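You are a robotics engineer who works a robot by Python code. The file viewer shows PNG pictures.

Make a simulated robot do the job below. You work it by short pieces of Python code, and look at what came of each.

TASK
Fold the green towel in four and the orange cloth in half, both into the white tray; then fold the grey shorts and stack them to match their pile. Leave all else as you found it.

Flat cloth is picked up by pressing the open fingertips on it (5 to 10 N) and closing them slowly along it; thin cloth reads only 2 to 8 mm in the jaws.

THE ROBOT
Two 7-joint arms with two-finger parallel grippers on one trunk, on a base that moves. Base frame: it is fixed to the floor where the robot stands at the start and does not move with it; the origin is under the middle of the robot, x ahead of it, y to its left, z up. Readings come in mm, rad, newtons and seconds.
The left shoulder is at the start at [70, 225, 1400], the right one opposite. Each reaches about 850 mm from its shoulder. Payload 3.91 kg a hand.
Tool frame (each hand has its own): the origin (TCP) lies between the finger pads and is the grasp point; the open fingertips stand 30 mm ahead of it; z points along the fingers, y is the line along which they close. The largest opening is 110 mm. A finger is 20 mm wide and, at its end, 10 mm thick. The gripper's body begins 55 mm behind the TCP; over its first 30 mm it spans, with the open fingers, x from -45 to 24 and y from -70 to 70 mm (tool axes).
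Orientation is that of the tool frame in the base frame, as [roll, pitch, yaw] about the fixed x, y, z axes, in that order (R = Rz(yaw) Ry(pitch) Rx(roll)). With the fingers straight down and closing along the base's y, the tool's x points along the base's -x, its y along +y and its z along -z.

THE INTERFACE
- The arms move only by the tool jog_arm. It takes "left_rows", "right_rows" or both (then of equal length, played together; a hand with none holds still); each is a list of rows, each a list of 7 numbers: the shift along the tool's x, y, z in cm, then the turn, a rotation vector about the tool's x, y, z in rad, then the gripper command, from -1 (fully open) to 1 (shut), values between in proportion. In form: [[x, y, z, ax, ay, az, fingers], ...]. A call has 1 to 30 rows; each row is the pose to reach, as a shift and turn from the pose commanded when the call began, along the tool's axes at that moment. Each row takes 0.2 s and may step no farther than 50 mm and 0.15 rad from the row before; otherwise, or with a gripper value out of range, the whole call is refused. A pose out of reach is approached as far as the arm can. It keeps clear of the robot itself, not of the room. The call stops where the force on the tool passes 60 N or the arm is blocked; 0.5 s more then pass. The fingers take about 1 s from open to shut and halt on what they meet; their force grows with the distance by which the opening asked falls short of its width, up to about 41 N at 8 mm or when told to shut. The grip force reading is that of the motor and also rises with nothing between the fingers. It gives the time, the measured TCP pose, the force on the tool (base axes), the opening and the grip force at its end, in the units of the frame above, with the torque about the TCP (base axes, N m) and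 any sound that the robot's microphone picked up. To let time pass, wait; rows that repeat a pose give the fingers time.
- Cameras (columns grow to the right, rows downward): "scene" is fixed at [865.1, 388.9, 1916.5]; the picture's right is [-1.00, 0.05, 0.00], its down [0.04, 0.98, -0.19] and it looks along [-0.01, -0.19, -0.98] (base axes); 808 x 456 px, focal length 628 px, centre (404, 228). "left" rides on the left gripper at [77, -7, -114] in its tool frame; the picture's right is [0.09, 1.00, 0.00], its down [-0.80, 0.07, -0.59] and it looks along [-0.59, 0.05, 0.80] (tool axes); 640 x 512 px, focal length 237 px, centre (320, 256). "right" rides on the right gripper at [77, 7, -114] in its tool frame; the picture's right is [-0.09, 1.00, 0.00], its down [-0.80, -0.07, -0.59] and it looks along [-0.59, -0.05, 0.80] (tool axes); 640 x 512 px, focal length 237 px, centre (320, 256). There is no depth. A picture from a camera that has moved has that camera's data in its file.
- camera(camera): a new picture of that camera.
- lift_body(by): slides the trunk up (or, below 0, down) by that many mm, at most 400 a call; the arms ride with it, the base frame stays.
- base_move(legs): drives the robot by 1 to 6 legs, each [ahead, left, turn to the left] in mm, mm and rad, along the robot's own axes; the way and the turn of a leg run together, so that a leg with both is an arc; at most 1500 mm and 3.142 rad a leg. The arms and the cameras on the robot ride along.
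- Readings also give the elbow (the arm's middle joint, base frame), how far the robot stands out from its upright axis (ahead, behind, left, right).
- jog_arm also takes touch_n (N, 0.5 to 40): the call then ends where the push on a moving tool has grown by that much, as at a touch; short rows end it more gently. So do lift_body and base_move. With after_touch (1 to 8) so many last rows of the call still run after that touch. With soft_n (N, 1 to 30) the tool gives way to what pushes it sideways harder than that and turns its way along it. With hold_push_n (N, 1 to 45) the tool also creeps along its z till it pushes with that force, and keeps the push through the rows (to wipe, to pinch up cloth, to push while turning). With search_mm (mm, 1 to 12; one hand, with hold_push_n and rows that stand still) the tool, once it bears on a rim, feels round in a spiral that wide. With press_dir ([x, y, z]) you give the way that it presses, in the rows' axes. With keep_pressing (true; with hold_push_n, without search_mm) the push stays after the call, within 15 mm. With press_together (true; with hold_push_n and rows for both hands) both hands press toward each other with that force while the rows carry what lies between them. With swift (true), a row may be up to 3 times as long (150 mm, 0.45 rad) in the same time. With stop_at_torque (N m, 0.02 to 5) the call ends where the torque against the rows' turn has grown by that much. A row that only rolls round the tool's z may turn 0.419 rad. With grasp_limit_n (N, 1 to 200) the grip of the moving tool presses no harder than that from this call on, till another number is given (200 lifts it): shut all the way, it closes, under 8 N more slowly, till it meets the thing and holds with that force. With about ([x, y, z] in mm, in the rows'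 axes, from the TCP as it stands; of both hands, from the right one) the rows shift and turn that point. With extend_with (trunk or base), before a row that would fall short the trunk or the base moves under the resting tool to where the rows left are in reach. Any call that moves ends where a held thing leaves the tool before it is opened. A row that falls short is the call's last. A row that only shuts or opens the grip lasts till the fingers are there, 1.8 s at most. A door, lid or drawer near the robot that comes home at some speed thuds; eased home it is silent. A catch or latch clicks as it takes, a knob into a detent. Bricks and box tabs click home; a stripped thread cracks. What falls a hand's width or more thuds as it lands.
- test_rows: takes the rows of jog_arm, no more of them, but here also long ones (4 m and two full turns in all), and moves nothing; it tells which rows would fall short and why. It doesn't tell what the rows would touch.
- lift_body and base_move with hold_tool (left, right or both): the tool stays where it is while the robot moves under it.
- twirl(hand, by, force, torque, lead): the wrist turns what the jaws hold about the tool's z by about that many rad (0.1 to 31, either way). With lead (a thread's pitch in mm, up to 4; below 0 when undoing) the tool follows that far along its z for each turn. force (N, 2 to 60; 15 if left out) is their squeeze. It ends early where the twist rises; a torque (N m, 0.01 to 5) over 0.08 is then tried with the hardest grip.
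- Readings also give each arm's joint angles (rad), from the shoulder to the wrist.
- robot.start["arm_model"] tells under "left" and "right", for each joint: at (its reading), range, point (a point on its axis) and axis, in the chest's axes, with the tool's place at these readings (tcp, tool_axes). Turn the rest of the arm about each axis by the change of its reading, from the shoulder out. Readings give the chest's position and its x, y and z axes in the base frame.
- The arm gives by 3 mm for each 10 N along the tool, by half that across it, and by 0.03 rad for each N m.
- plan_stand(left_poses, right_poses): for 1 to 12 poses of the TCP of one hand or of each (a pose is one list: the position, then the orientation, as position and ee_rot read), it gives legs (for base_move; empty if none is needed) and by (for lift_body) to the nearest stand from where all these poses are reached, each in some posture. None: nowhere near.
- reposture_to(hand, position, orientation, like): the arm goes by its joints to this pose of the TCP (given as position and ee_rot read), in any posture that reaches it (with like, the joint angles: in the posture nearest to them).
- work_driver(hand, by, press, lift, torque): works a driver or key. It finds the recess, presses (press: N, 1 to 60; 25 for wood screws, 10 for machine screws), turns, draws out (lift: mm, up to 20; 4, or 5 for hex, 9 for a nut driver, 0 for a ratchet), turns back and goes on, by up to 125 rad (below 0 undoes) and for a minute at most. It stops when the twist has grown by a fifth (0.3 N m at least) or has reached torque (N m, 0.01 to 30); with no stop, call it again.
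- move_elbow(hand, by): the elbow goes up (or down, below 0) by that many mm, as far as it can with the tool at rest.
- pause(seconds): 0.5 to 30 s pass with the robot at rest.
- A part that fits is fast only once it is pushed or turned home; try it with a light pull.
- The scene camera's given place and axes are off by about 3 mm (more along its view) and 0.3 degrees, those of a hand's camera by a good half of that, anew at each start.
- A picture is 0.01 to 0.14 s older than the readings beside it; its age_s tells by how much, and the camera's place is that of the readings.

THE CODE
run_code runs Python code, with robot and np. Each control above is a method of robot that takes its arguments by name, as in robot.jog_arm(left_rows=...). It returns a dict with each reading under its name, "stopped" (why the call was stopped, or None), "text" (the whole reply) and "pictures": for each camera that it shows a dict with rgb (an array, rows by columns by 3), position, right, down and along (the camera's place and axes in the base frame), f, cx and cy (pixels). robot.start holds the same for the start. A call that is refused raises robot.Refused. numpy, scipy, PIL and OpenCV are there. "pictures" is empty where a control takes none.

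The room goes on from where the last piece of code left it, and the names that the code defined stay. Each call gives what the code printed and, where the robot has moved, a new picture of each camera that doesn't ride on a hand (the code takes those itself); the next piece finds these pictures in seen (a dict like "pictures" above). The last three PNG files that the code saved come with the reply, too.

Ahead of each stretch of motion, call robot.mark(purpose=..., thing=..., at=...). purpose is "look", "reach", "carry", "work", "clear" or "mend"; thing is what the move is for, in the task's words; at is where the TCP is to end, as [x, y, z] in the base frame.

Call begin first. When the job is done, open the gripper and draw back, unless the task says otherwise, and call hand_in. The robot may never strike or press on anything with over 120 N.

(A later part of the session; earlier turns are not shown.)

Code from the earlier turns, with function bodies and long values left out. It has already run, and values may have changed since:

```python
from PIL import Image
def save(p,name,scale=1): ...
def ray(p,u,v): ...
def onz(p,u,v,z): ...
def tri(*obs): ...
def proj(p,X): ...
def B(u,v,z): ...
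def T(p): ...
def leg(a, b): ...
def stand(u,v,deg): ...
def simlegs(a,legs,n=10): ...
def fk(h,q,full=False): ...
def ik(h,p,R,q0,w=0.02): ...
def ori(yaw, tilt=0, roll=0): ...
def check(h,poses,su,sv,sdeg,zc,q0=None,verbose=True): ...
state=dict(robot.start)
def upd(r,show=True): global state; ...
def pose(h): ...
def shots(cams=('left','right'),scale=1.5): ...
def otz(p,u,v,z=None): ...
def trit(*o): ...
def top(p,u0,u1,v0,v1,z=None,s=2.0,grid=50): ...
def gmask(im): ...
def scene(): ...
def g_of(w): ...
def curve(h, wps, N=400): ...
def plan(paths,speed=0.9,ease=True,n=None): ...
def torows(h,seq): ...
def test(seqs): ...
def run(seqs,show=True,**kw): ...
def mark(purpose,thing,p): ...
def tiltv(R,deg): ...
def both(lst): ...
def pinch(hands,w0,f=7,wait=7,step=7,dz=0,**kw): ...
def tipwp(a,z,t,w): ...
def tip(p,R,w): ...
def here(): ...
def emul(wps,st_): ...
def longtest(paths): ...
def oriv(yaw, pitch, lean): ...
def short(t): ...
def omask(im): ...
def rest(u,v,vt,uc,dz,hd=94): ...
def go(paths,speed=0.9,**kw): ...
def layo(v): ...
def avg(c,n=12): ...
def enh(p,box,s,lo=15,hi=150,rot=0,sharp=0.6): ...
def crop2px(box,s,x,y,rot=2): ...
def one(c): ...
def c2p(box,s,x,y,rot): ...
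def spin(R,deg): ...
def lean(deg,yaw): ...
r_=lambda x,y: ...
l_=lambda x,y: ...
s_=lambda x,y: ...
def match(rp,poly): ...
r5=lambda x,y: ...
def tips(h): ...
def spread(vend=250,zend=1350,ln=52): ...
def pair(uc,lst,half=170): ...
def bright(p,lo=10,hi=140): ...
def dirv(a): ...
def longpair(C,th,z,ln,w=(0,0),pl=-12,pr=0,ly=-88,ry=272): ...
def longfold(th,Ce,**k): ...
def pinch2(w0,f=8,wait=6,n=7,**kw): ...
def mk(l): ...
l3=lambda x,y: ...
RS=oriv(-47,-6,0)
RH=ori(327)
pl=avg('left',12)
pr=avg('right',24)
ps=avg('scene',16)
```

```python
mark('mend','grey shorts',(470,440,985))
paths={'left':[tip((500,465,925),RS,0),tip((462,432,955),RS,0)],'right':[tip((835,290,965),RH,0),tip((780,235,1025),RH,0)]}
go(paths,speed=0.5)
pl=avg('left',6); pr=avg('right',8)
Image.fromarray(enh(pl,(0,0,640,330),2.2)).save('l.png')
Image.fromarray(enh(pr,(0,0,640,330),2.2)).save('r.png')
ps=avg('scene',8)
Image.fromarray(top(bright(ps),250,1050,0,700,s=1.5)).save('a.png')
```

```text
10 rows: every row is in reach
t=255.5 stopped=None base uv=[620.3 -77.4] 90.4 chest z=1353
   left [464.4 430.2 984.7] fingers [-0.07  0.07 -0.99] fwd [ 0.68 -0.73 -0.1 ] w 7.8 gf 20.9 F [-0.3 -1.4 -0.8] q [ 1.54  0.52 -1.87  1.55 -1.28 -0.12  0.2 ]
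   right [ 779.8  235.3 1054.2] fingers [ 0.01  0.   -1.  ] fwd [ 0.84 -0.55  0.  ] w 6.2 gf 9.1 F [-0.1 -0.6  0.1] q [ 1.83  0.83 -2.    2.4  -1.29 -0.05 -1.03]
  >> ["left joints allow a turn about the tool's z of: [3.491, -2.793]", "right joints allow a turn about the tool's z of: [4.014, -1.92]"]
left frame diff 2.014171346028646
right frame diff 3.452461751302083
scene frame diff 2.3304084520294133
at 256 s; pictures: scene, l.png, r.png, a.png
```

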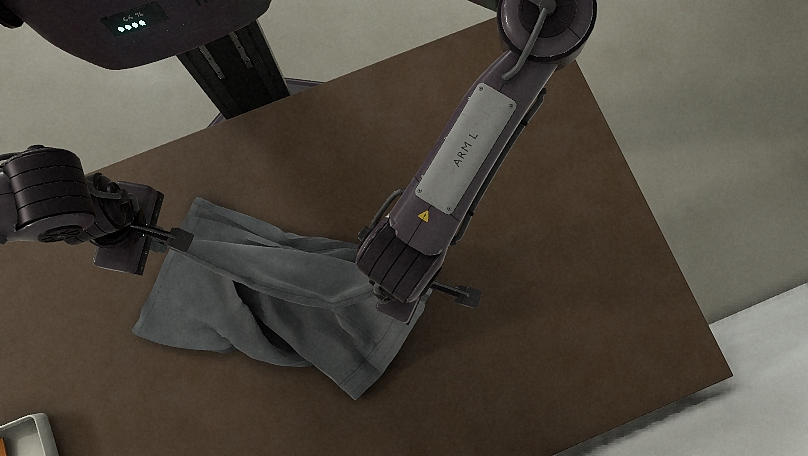

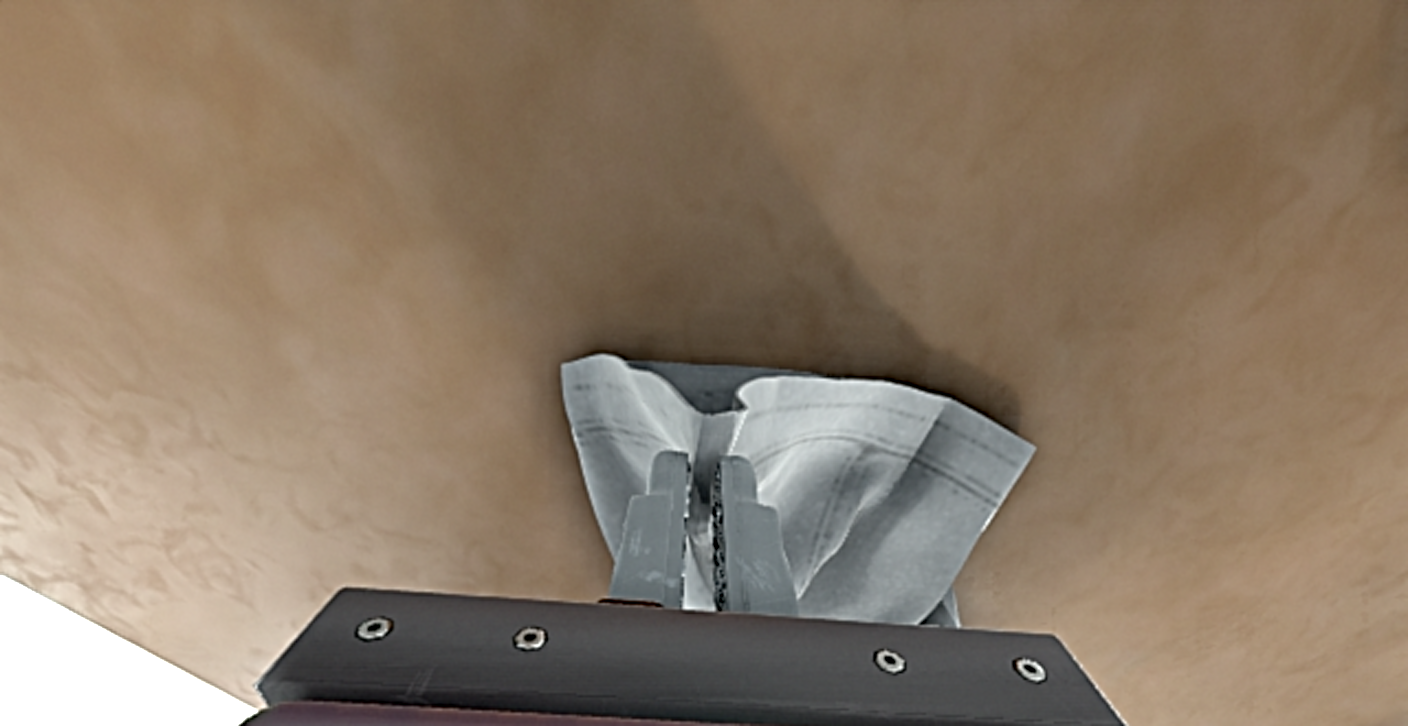

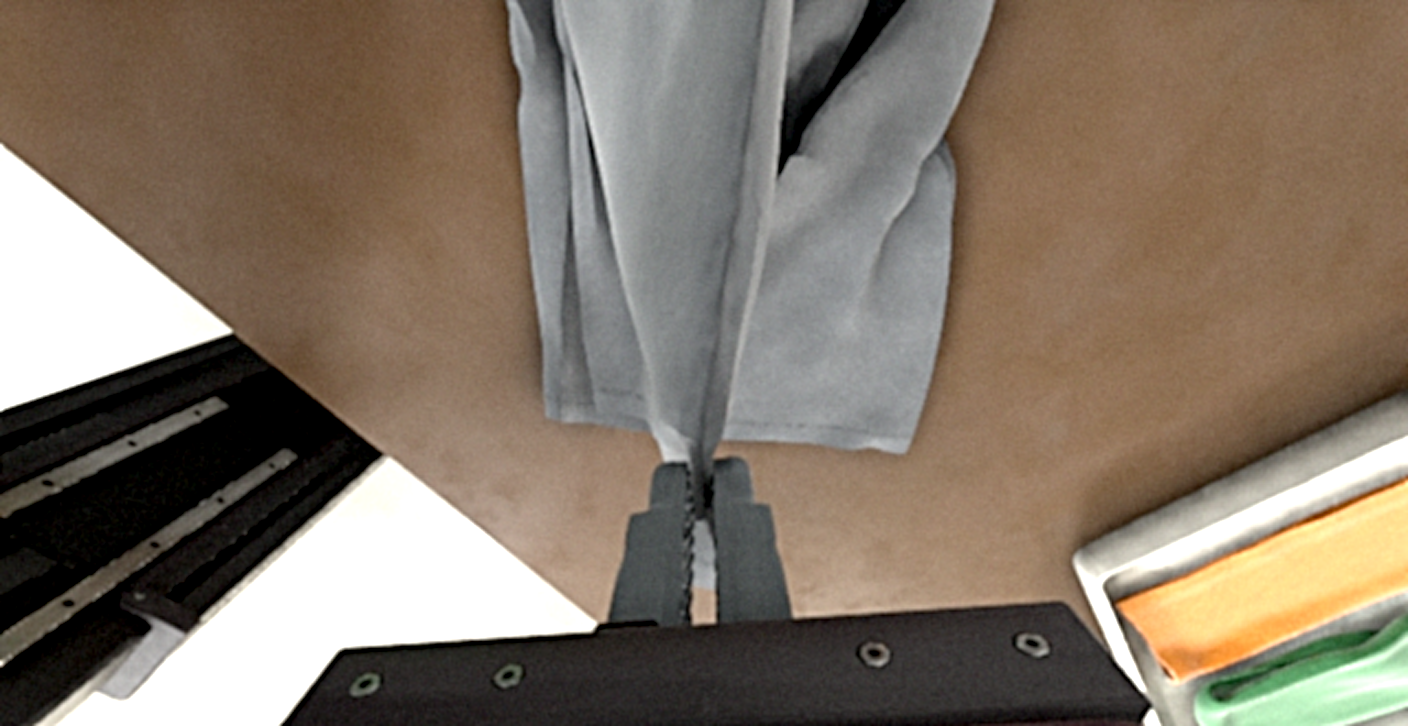

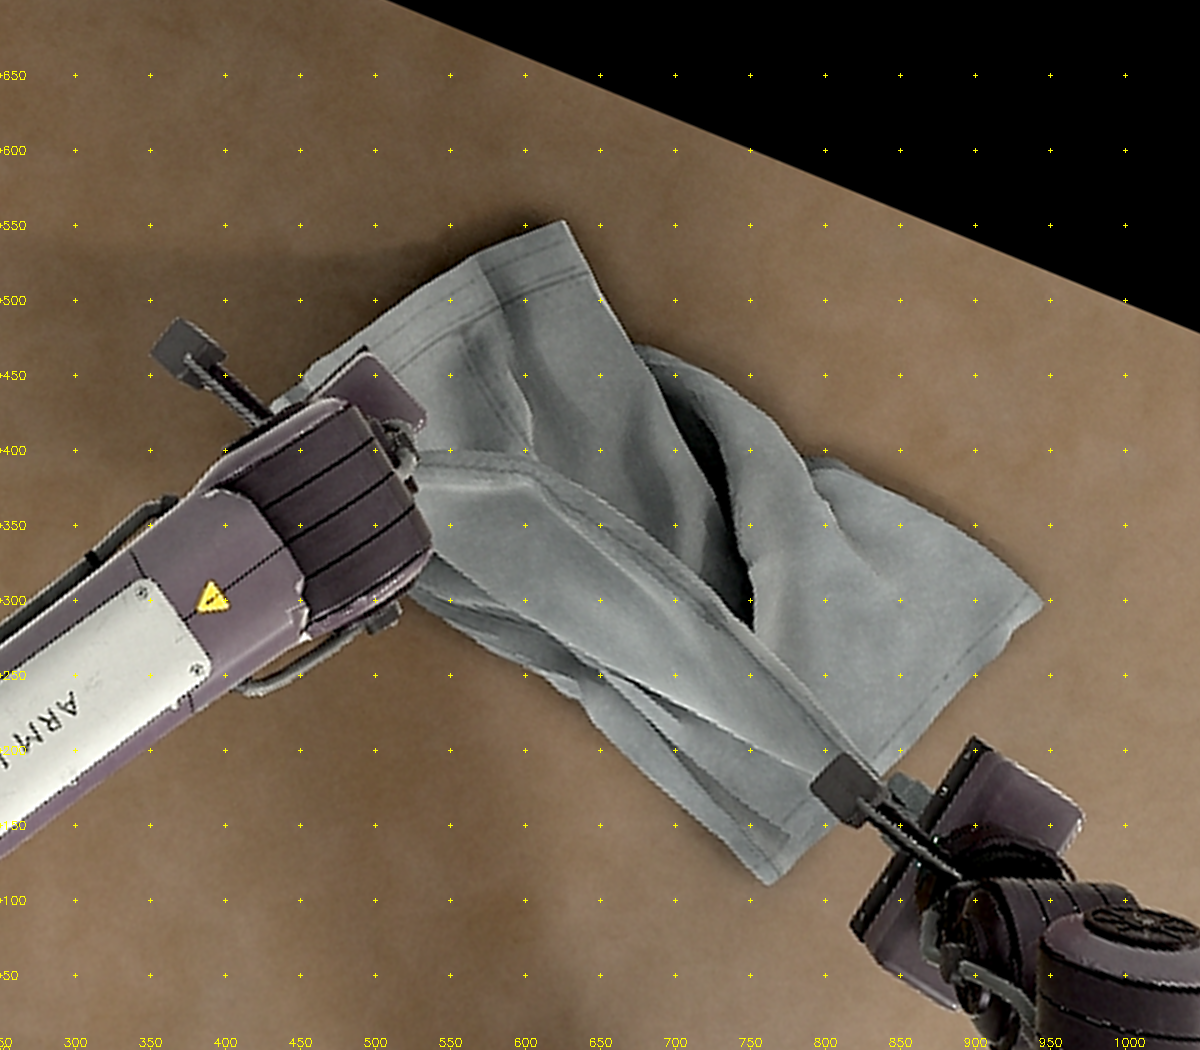

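```python
u,v,dg,cz=here()
mark('mend','grey shorts',(324,248,985))
r=upd(robot.base_move(legs=[leg(state['robot x, y, heading'],stand(u-140,v-182,dg))]))
pl=avg('left',6); pr=avg('right',8)
Image.fromarray(enh(pl,(0,0,640,330),2.2)).save('l.png')
Image.fromarray(enh(pr,(0,0,640,330),2.2)).save('r.png')
ps=avg('scene',8)
Image.fromarray(top(bright(ps),200,1000,-50,650,s=1.5)).save('a.png')
```

```text
t=258.8 stopped=None base uv=[ 478.8 -258.7] 90.1 chest z=1354
   left [323.3 248.2 984.9] fingers [-0.07  0.07 -0.99] fwd [ 0.68 -0.73 -0.1 ] w 7.8 gf 20.4 F [ 0.1  0.1 -0.7] q [ 1.54  0.52 -1.87  1.55 -1.28 -0.13  0.2 ]
   right [ 639.4   53.5 1054.9] fingers [ 0.  0. -1.] fwd [ 0.84 -0.55 -0.  ] w 6.2 gf 9.0 F [-0.9 -1.7 -0.7] q [ 1.83  0.84 -2.    2.39 -1.29 -0.05 -1.05]
left frame diff 2.3272023518880207
right frame diff 2.8262227376302085
scene frame diff 2.3348206531179434
at 260 s; pictures: scene, l.png, r.png, a.png
```

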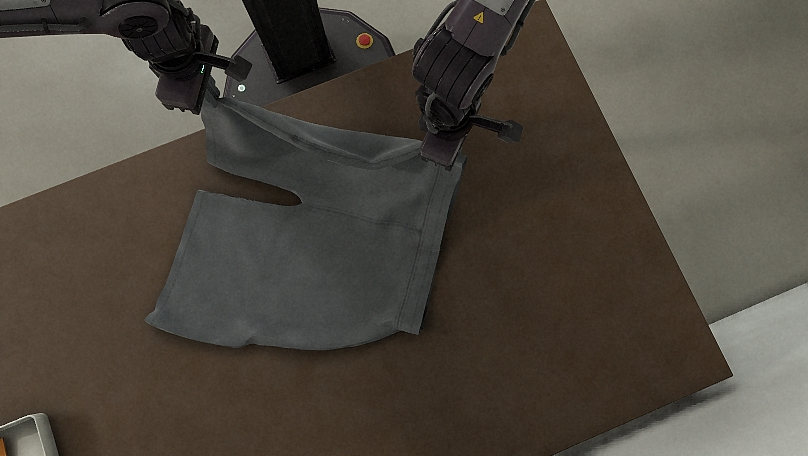

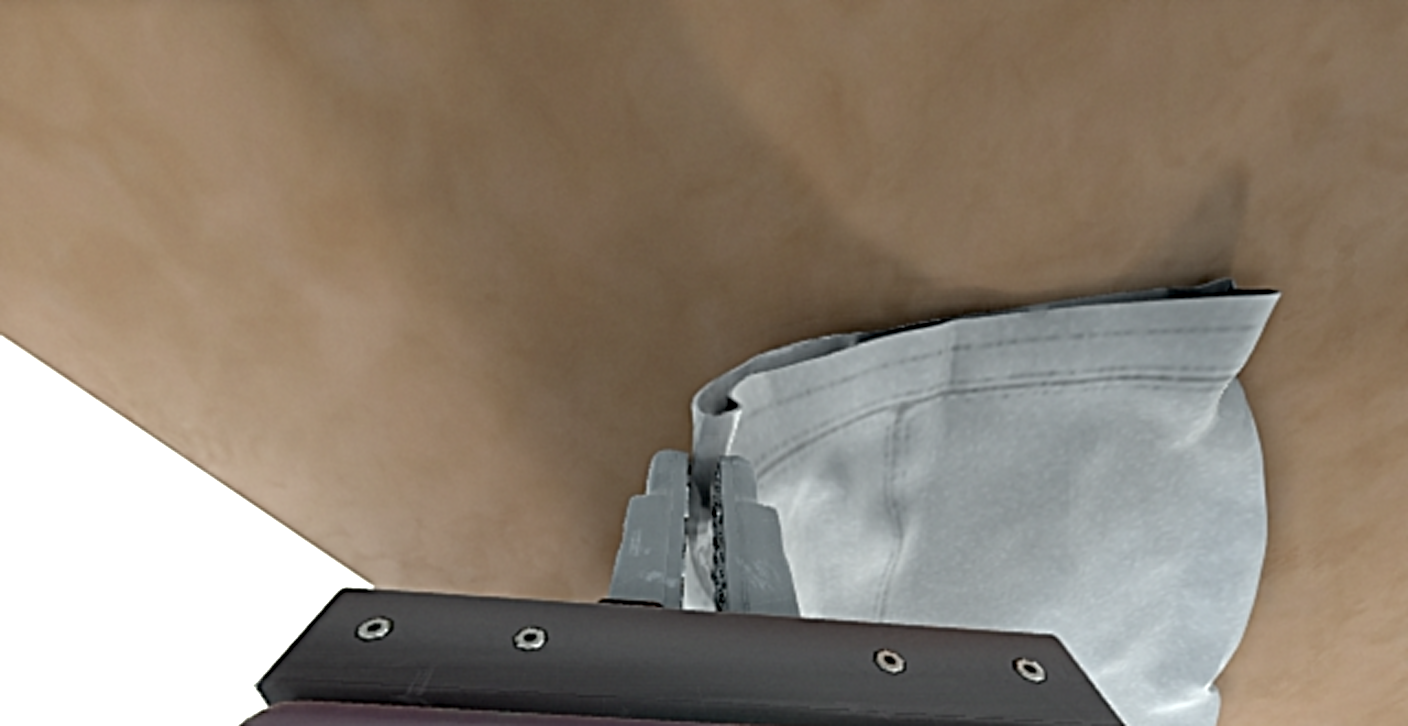

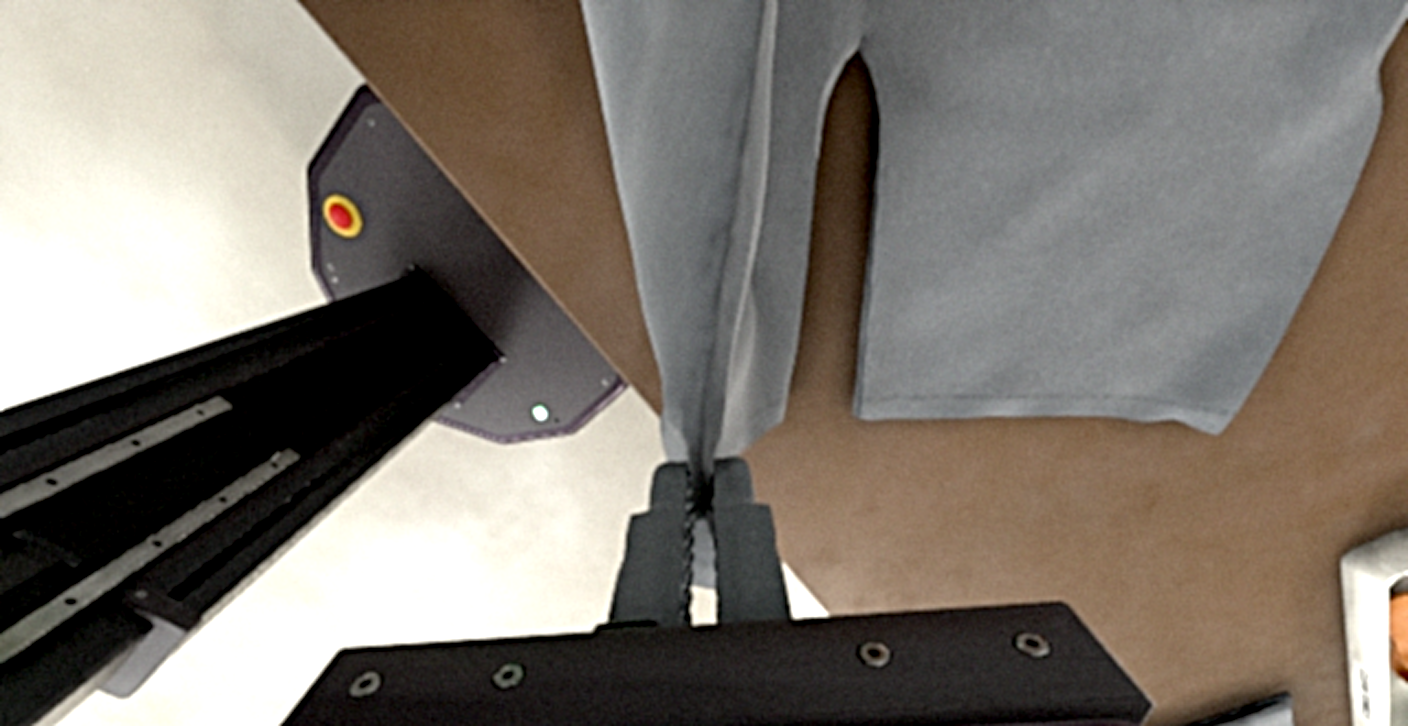

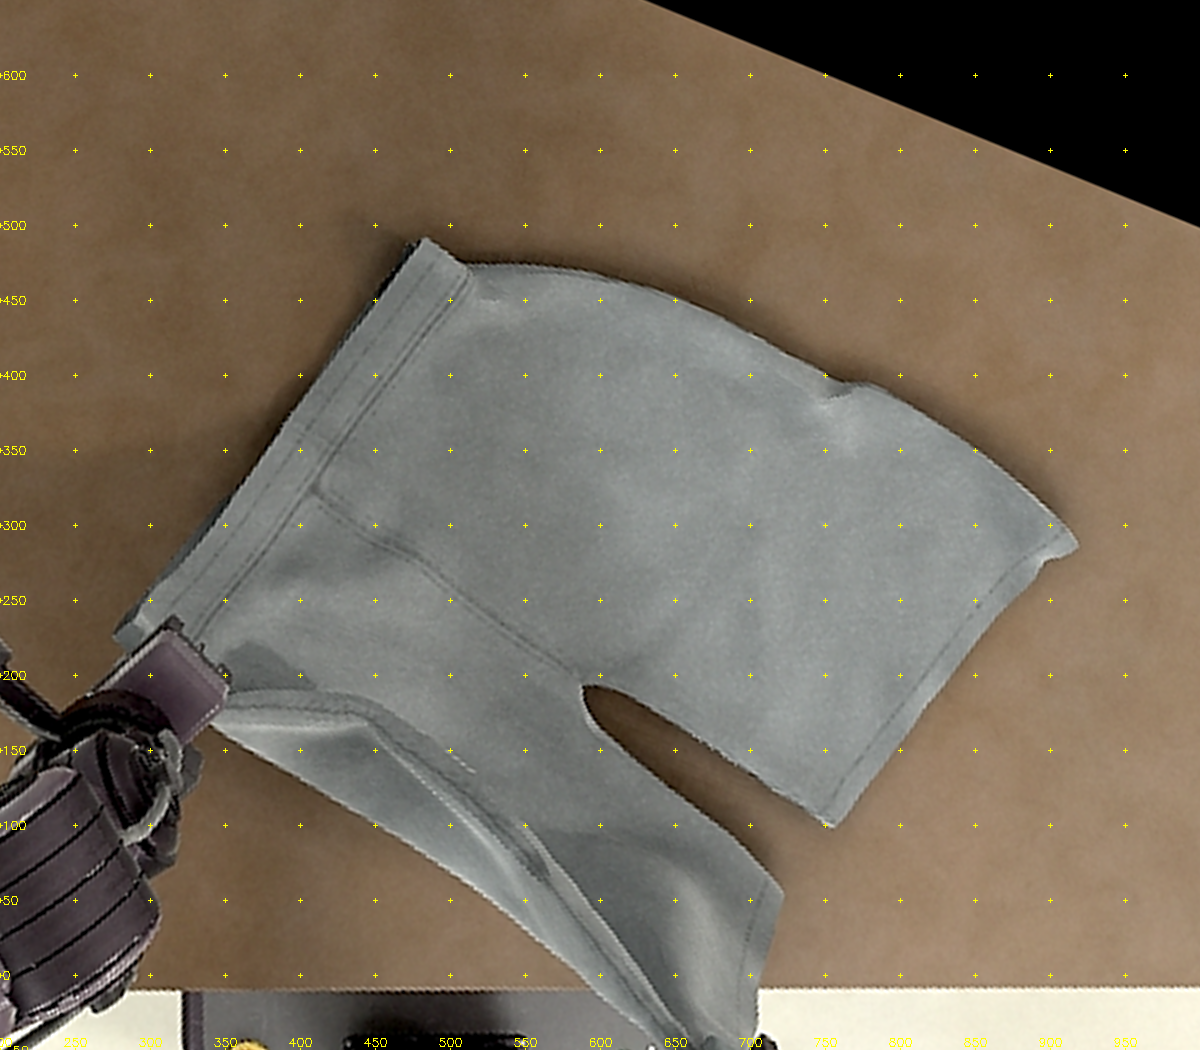

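```python
pl=avg('left',10); pr=avg('right',12); ps=avg('scene',12)
Image.fromarray(enh(pl,(290,100,610,330),4.5,lo=10,hi=140)).save('l.png')
Image.fromarray(enh(ps,(330,120,500,370),5,lo=25,hi=110)).save('a.png')
```

```text
left frame diff 1.1936024983723958
right frame diff 2.778856404622396
scene frame diff 2.3294793295118987
at 260 s; pictures: l.png, a.png
```

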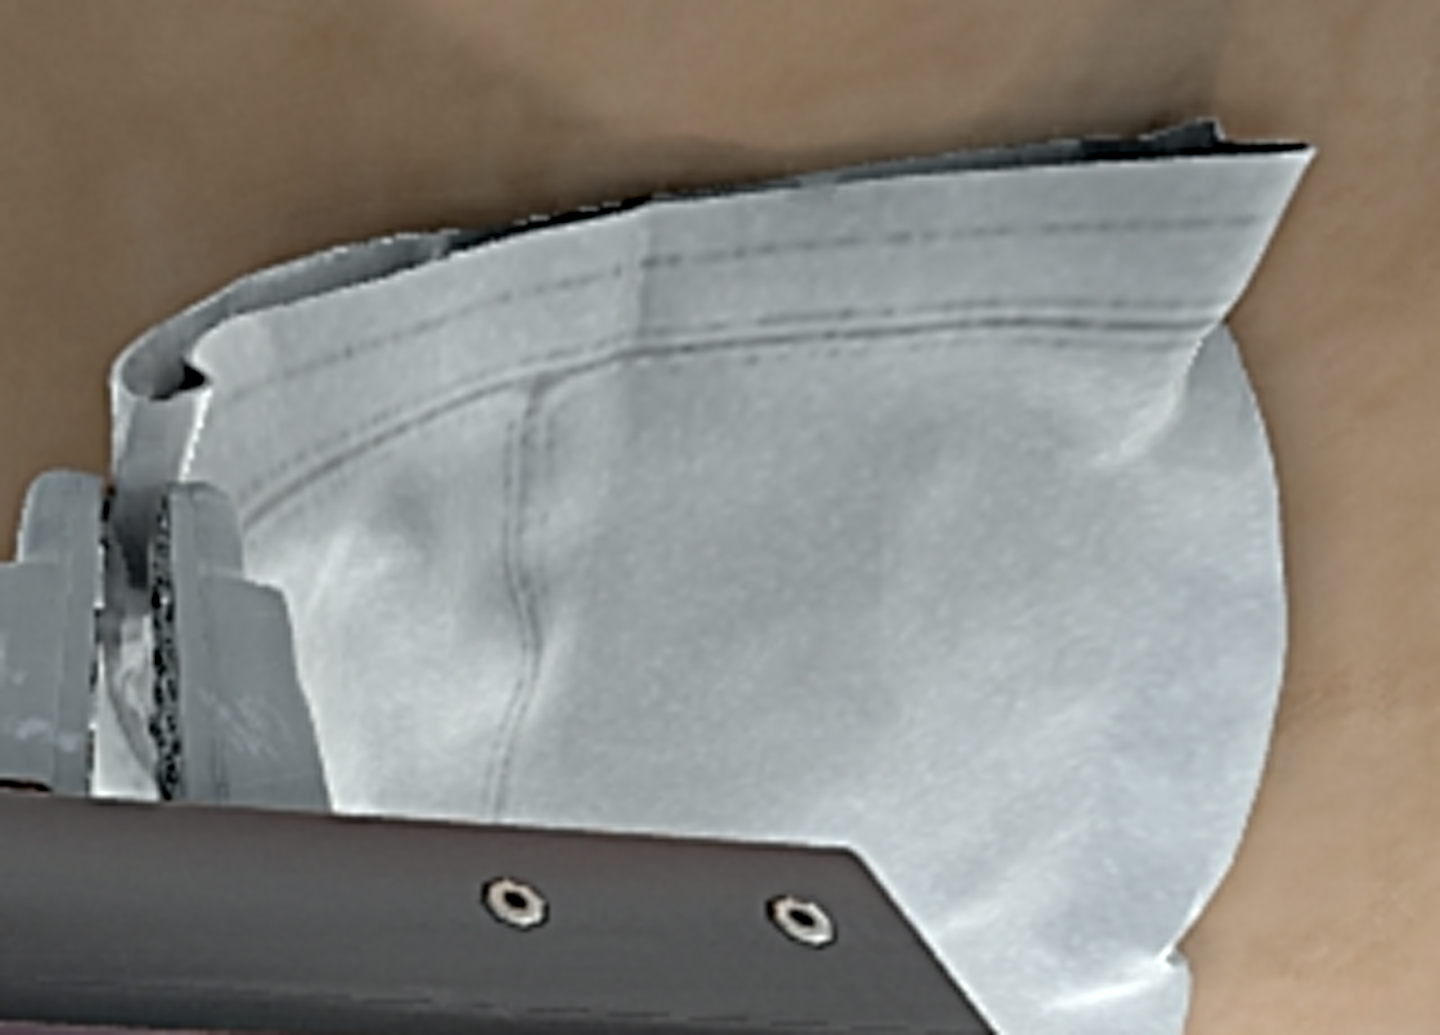

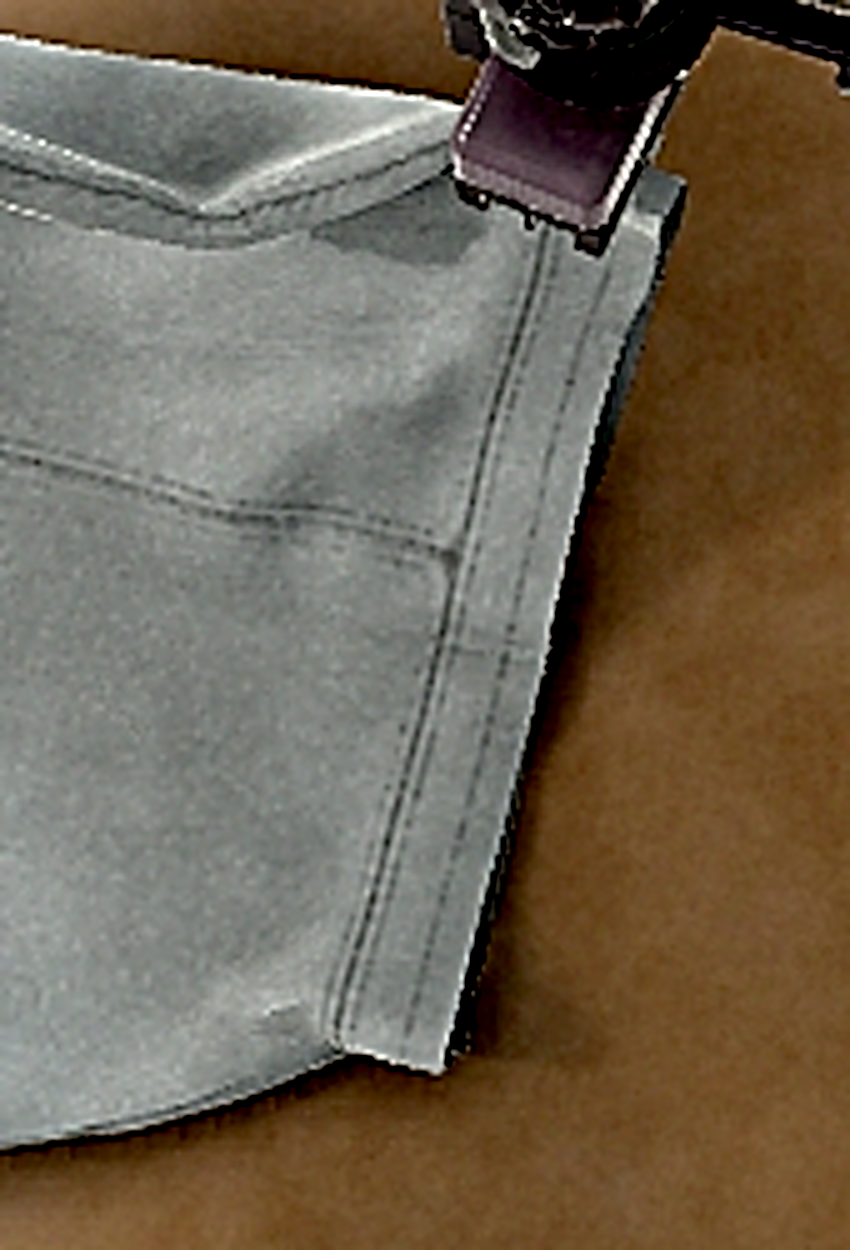

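```python
L=lambda x,y:(pl,290+x/4.5,100+y/4.5)
S=lambda x,y:(ps,330+x/5,120+y/5)
print('centre/band',trit(L(540,375),S(458,555)))
print('corner top',trit(L(1315,148),S(442,1075)))
print('corner band low',trit(L(1222,325),S(338,1047)))
print('crease top',trit(L(648,200),S(548,652)))
print('seam kink',trit(L(532,640),S(240,515)))
print('lower corner', otz(*L(1215,120),804))
for n,(x,y) in {'crotch':(301,203),'inner hem':(199,190),'outer hem':(145,322)}.items(): print(n,otz(ps,x,y,805))
```

```text
centre/band (array([406.4, 326.3, 807.3]), [2.1, 2.1])
corner top (array([482.3, 493.9, 816.7]), [1.9, 1.9])
corner band low (array([513.7, 469.5, 812.8]), [0.6, 0.6])
crease top (array([388.9, 370.8, 803.2]), [2.8, 2.8])
seam kink (array([474.4, 282.1, 809.2]), [0.7, 0.7])
lower corner [466.1 487.2 804. ]
crotch [590.  193.1 805. ]
inner hem [753.6  99.6 805. ]
outer hem [917.9 289.9 805. ]
at 260 s; pictures: none, as the robot has not moved
```

```python
J=np.array([406,326.]); ea=dirv(-35.9)[:2]; eb=dirv(54.1)[:2]
def ab(a,b,z): return np.r_[J+a*ea+b*eb,z]
def toab(p): d=np.array(p[:2])-J; return np.round([d@ea,d@eb,p[2]-802])
print(toab(tips('left')),toab(tips('right')),toab((504.5,462,820)),toab((881,310,820)))
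u,v,dg,cz=here()
for st_ in [(600,-105,90,1353),(600,-105,90,1310),(610,-90,90,1330)]:
    d=np.array([st_[0]-u,st_[1]-v,0]); print(st_,toab(tips('left')+d),toab(tips('right')+d))
    for ln in (-15,-25):
        t=longtest({'left':emul([tip((504.5,462,824),oriv(-40,-6,ln),0)],st_),'right':emul([tip((881,310,822),oriv(-40,0,ln),0)],st_)})
        print(ln,short(t))
```

```text
[ -24. -111.  153.] [349. -84. 223.] [  0. 168.  18.] [394. 266.  18.]
(600, -105, 90, 1353) [-16.  85. 153.] [357. 112. 223.]
-15 left 1  joint 3 at its end (1 is at the shoulder); short by 22.0
-25 left 1  joint 3 at its end (1 is at the shoulder); short by 52.0
(600, -105, 90, 1310) [-16.  85. 153.] [357. 112. 223.]
-15 left 1  joint 3 at its end (1 is at the shoulder); short by 8.0
-25 left 1  joint 3 at its end (1 is at the shoulder); short by 36.0
(610, -90, 90, 1330) [-17. 103. 153.] [356. 130. 223.]
-15 OK
-25 left 1  joint 3 at its end (1 is at the shoulder); short by 32.0
at 260 s; pictures: scene
```

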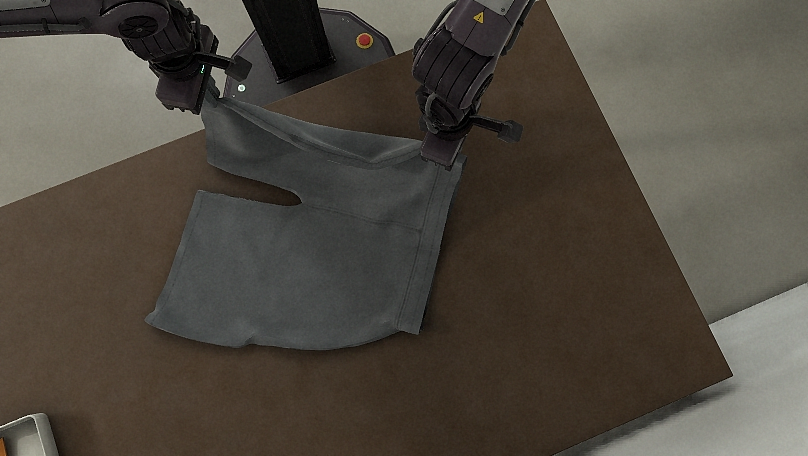

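```python
for st_ in [(620,-90,90,1353),(620,-90,90,1313)]:
    d=np.array([st_[0]-u,st_[1]-v,0]); print(st_,toab(tips('left')+d),toab(tips('right')+d))
    for pt,ln in ((-6,-15),(-14,-20),(-18,-22),(-18,-28)):
        t=longtest({'left':emul([tip((504.5,462,824),oriv(-40,pt,ln),0)],st_),'right':emul([tip((881,310,822),oriv(-40,0,-25),0)],st_)})
        print(pt,ln,short(t))
```

```text
(620, -90, 90, 1353) [ -9. 109. 153.] [364. 136. 223.]
-6 -15 left 1  joint 3 at its end (1 is at the shoulder); short by 7.0
-14 -20 left 1  the arm can't take that pose from this posture; short by 23.0
-18 -22 left 1  the arm can't take that pose from this posture; short by 26.0
-18 -28 left 1  joint 3 at its end (1 is at the shoulder); short by 41.0
(620, -90, 90, 1313) [ -9. 109. 153.] [364. 136. 223.]
-6 -15 OK
-14 -20 left 1  the arm can't take that pose from this posture; short by 9.0
-18 -22 left 1  the arm can't take that pose from this posture; short by 12.0
-18 -28 left 1  the arm would meet the robot's body; short by 27.0
at 260 s; pictures: scene
```

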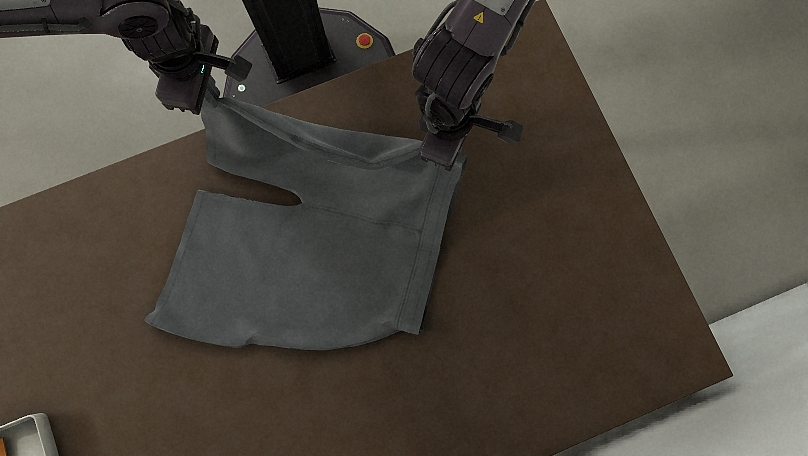

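```python
mark('mend','grey shorts',(462,416,985))
r=upd(robot.base_move(legs=[leg(state['robot x, y, heading'],stand(621,-92,90))]))
print(toab(tips('left')),toab(tips('right')))
pl=avg('left',6); pr=avg('right',8)
Image.fromarray(enh(pl,(0,0,640,330),2.2)).save('l.png')
Image.fromarray(enh(pr,(0,0,640,330),2.2)).save('r.png')
ps=avg('scene',8)
Image.fromarray(top(bright(ps),200,1000,-50,650,s=1.5)).save('a.png')
```

```text
t=262.6 stopped=None base uv=[621.5 -91.3] 90.3 chest z=1354
   left [468.3 416.6 984.3] fingers [-0.07  0.07 -0.99] fwd [ 0.67 -0.73 -0.1 ] w 7.8 gf 19.6 F [-1.6 -1.7 -0.5] q [ 1.54  0.52 -1.87  1.55 -1.28 -0.13  0.2 ]
   right [ 783.5  220.9 1054.2] fingers [-0. -0. -1.] fwd [ 0.84 -0.55 -0.  ] w 6.2 gf 9.1 F [-0.2 -1.4 -0.9] q [ 1.83  0.84 -2.    2.4  -1.29 -0.05 -1.05]
[ -6. 110. 152.] [367. 136. 222.]
left frame diff 2.829109700520833
right frame diff 3.7226521809895834
scene frame diff 2.3339222902553414
at 264 s; pictures: scene, l.png, r.png, a.png
```

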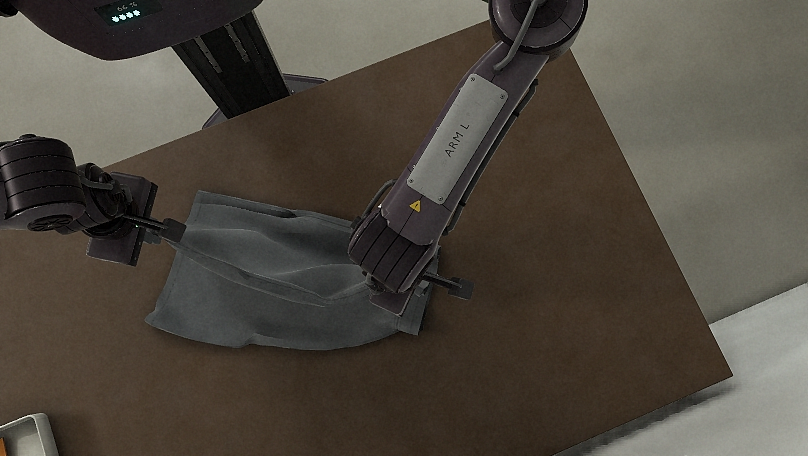

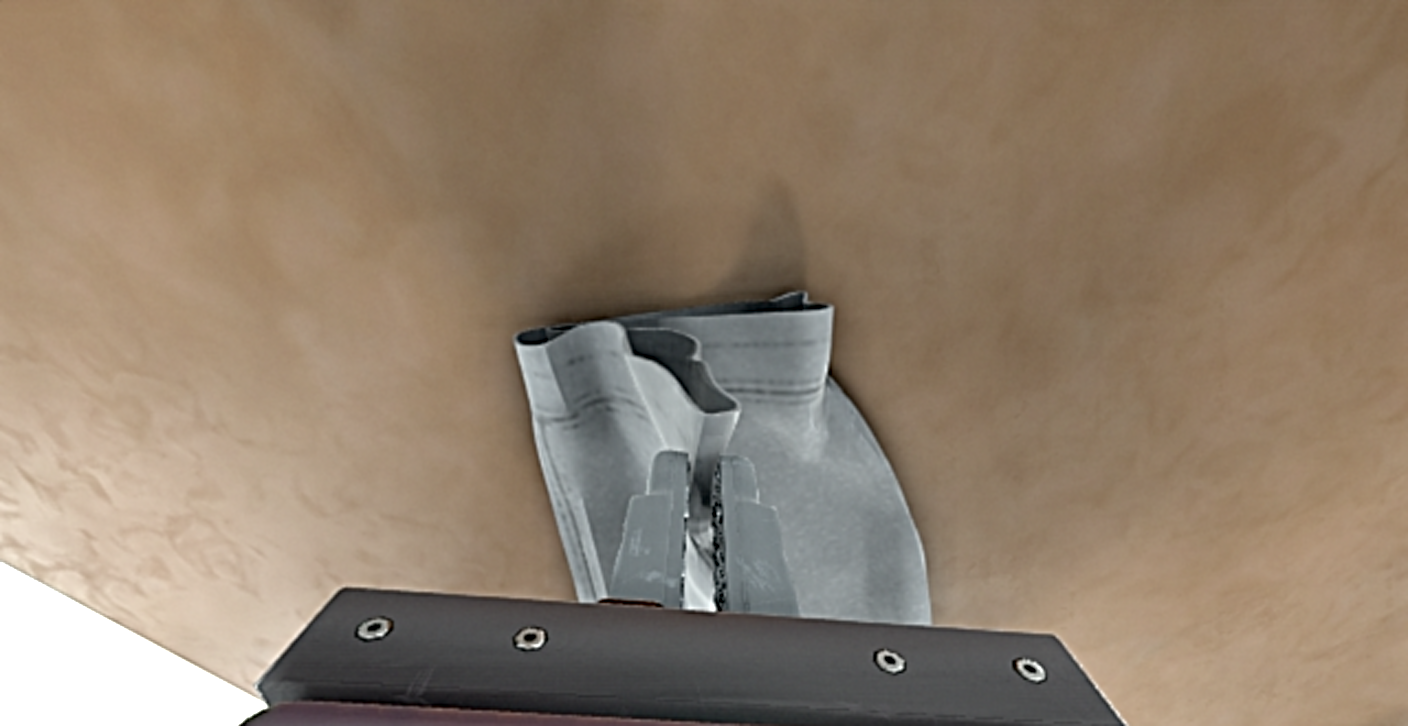

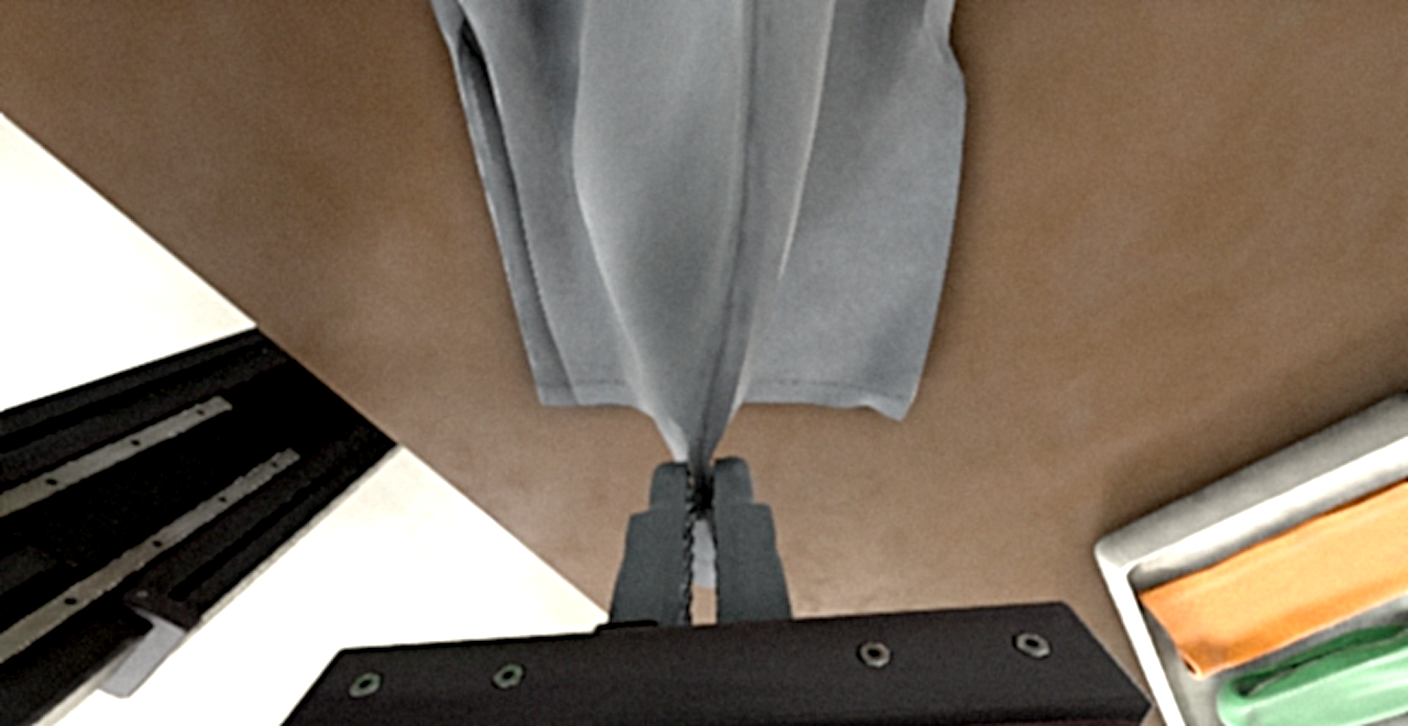

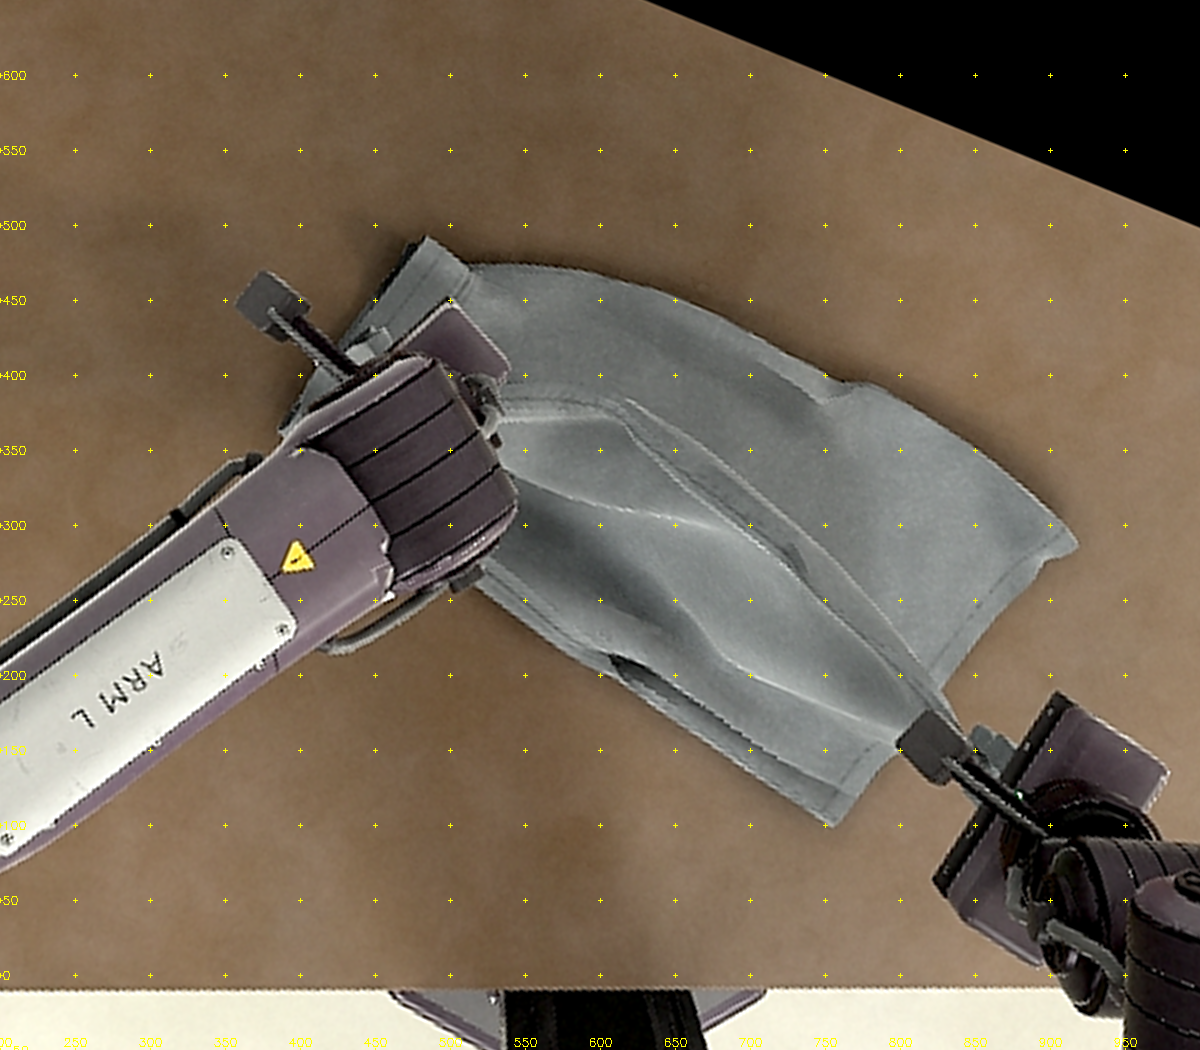

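```python
print('spine end',toab(otz(pl,517/2.2,338/2.2,812)),'corner',toab(otz(pl,833/2.2,306/2.2,816)))
RLe=oriv(-40,-6,-11); RRe=oriv(-38,0,-25)
pL=ab(-1,172,826); pR=ab(394,274,822)
paths={'left':[tip(ab(-4,142,900),oriv(-44,-6,-5),0),tip(ab(-2,165,852),oriv(-41,-6,-10),0),tip(pL,RLe,0)],
       'right':[tip(ab(379,200,945),oriv(-35,0,-10),0),tip(ab(390,255,865),oriv(-37,0,-21),0),tip(pR,RRe,0)]}
mark('mend','grey shorts',paths['left'][-1][0])
go(paths,speed=0.45)
pl=avg('left',6); pr=avg('right',8)
Image.fromarray(enh(pl,(0,0,640,330),2.2)).save('l.png')
Image.fromarray(enh(pr,(0,0,640,330),2.2)).save('r.png')
ps=avg('scene',8)
Image.fromarray(top(bright(ps),200,1000,-50,650,s=1.5)).save('a.png')
```

```text
spine end [-42.  16.  10.] corner [-39. 179.  14.]
13 rows: every row is in reach
t=267.3 stopped=None base uv=[621.4 -91.3] 90.3 chest z=1353
   left [513.1 471.1 854.3] fingers [-0.2  -0.08 -0.98] fwd [ 0.75 -0.66 -0.1 ] w 2.7 gf 40.3 F [0.1 0.5 1.5] q [ 1.2  -0.21 -2.13  0.27 -1.25  0.21 -0.09]
   right [893.6 327.2 849.5] fingers [-0.26 -0.33 -0.91] fwd [ 0.79 -0.62 -0.  ] w 4.3 gf 40.3 F [ 0.9 -1.2 -0.7] q [ 1.37  0.72 -2.2   1.28 -0.93  0.47 -1.88]
  >> ["left joints allow a turn about the tool's z of: [3.316, -3.142]", "right joints allow a turn about the tool's z of: [5.236, -1.222]"]
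left frame diff 4.328460693359375
right frame diff 2.7789072672526043
scene frame diff 2.3364391537837994
at 267 s; pictures: scene, l.png, r.png, a.png
```

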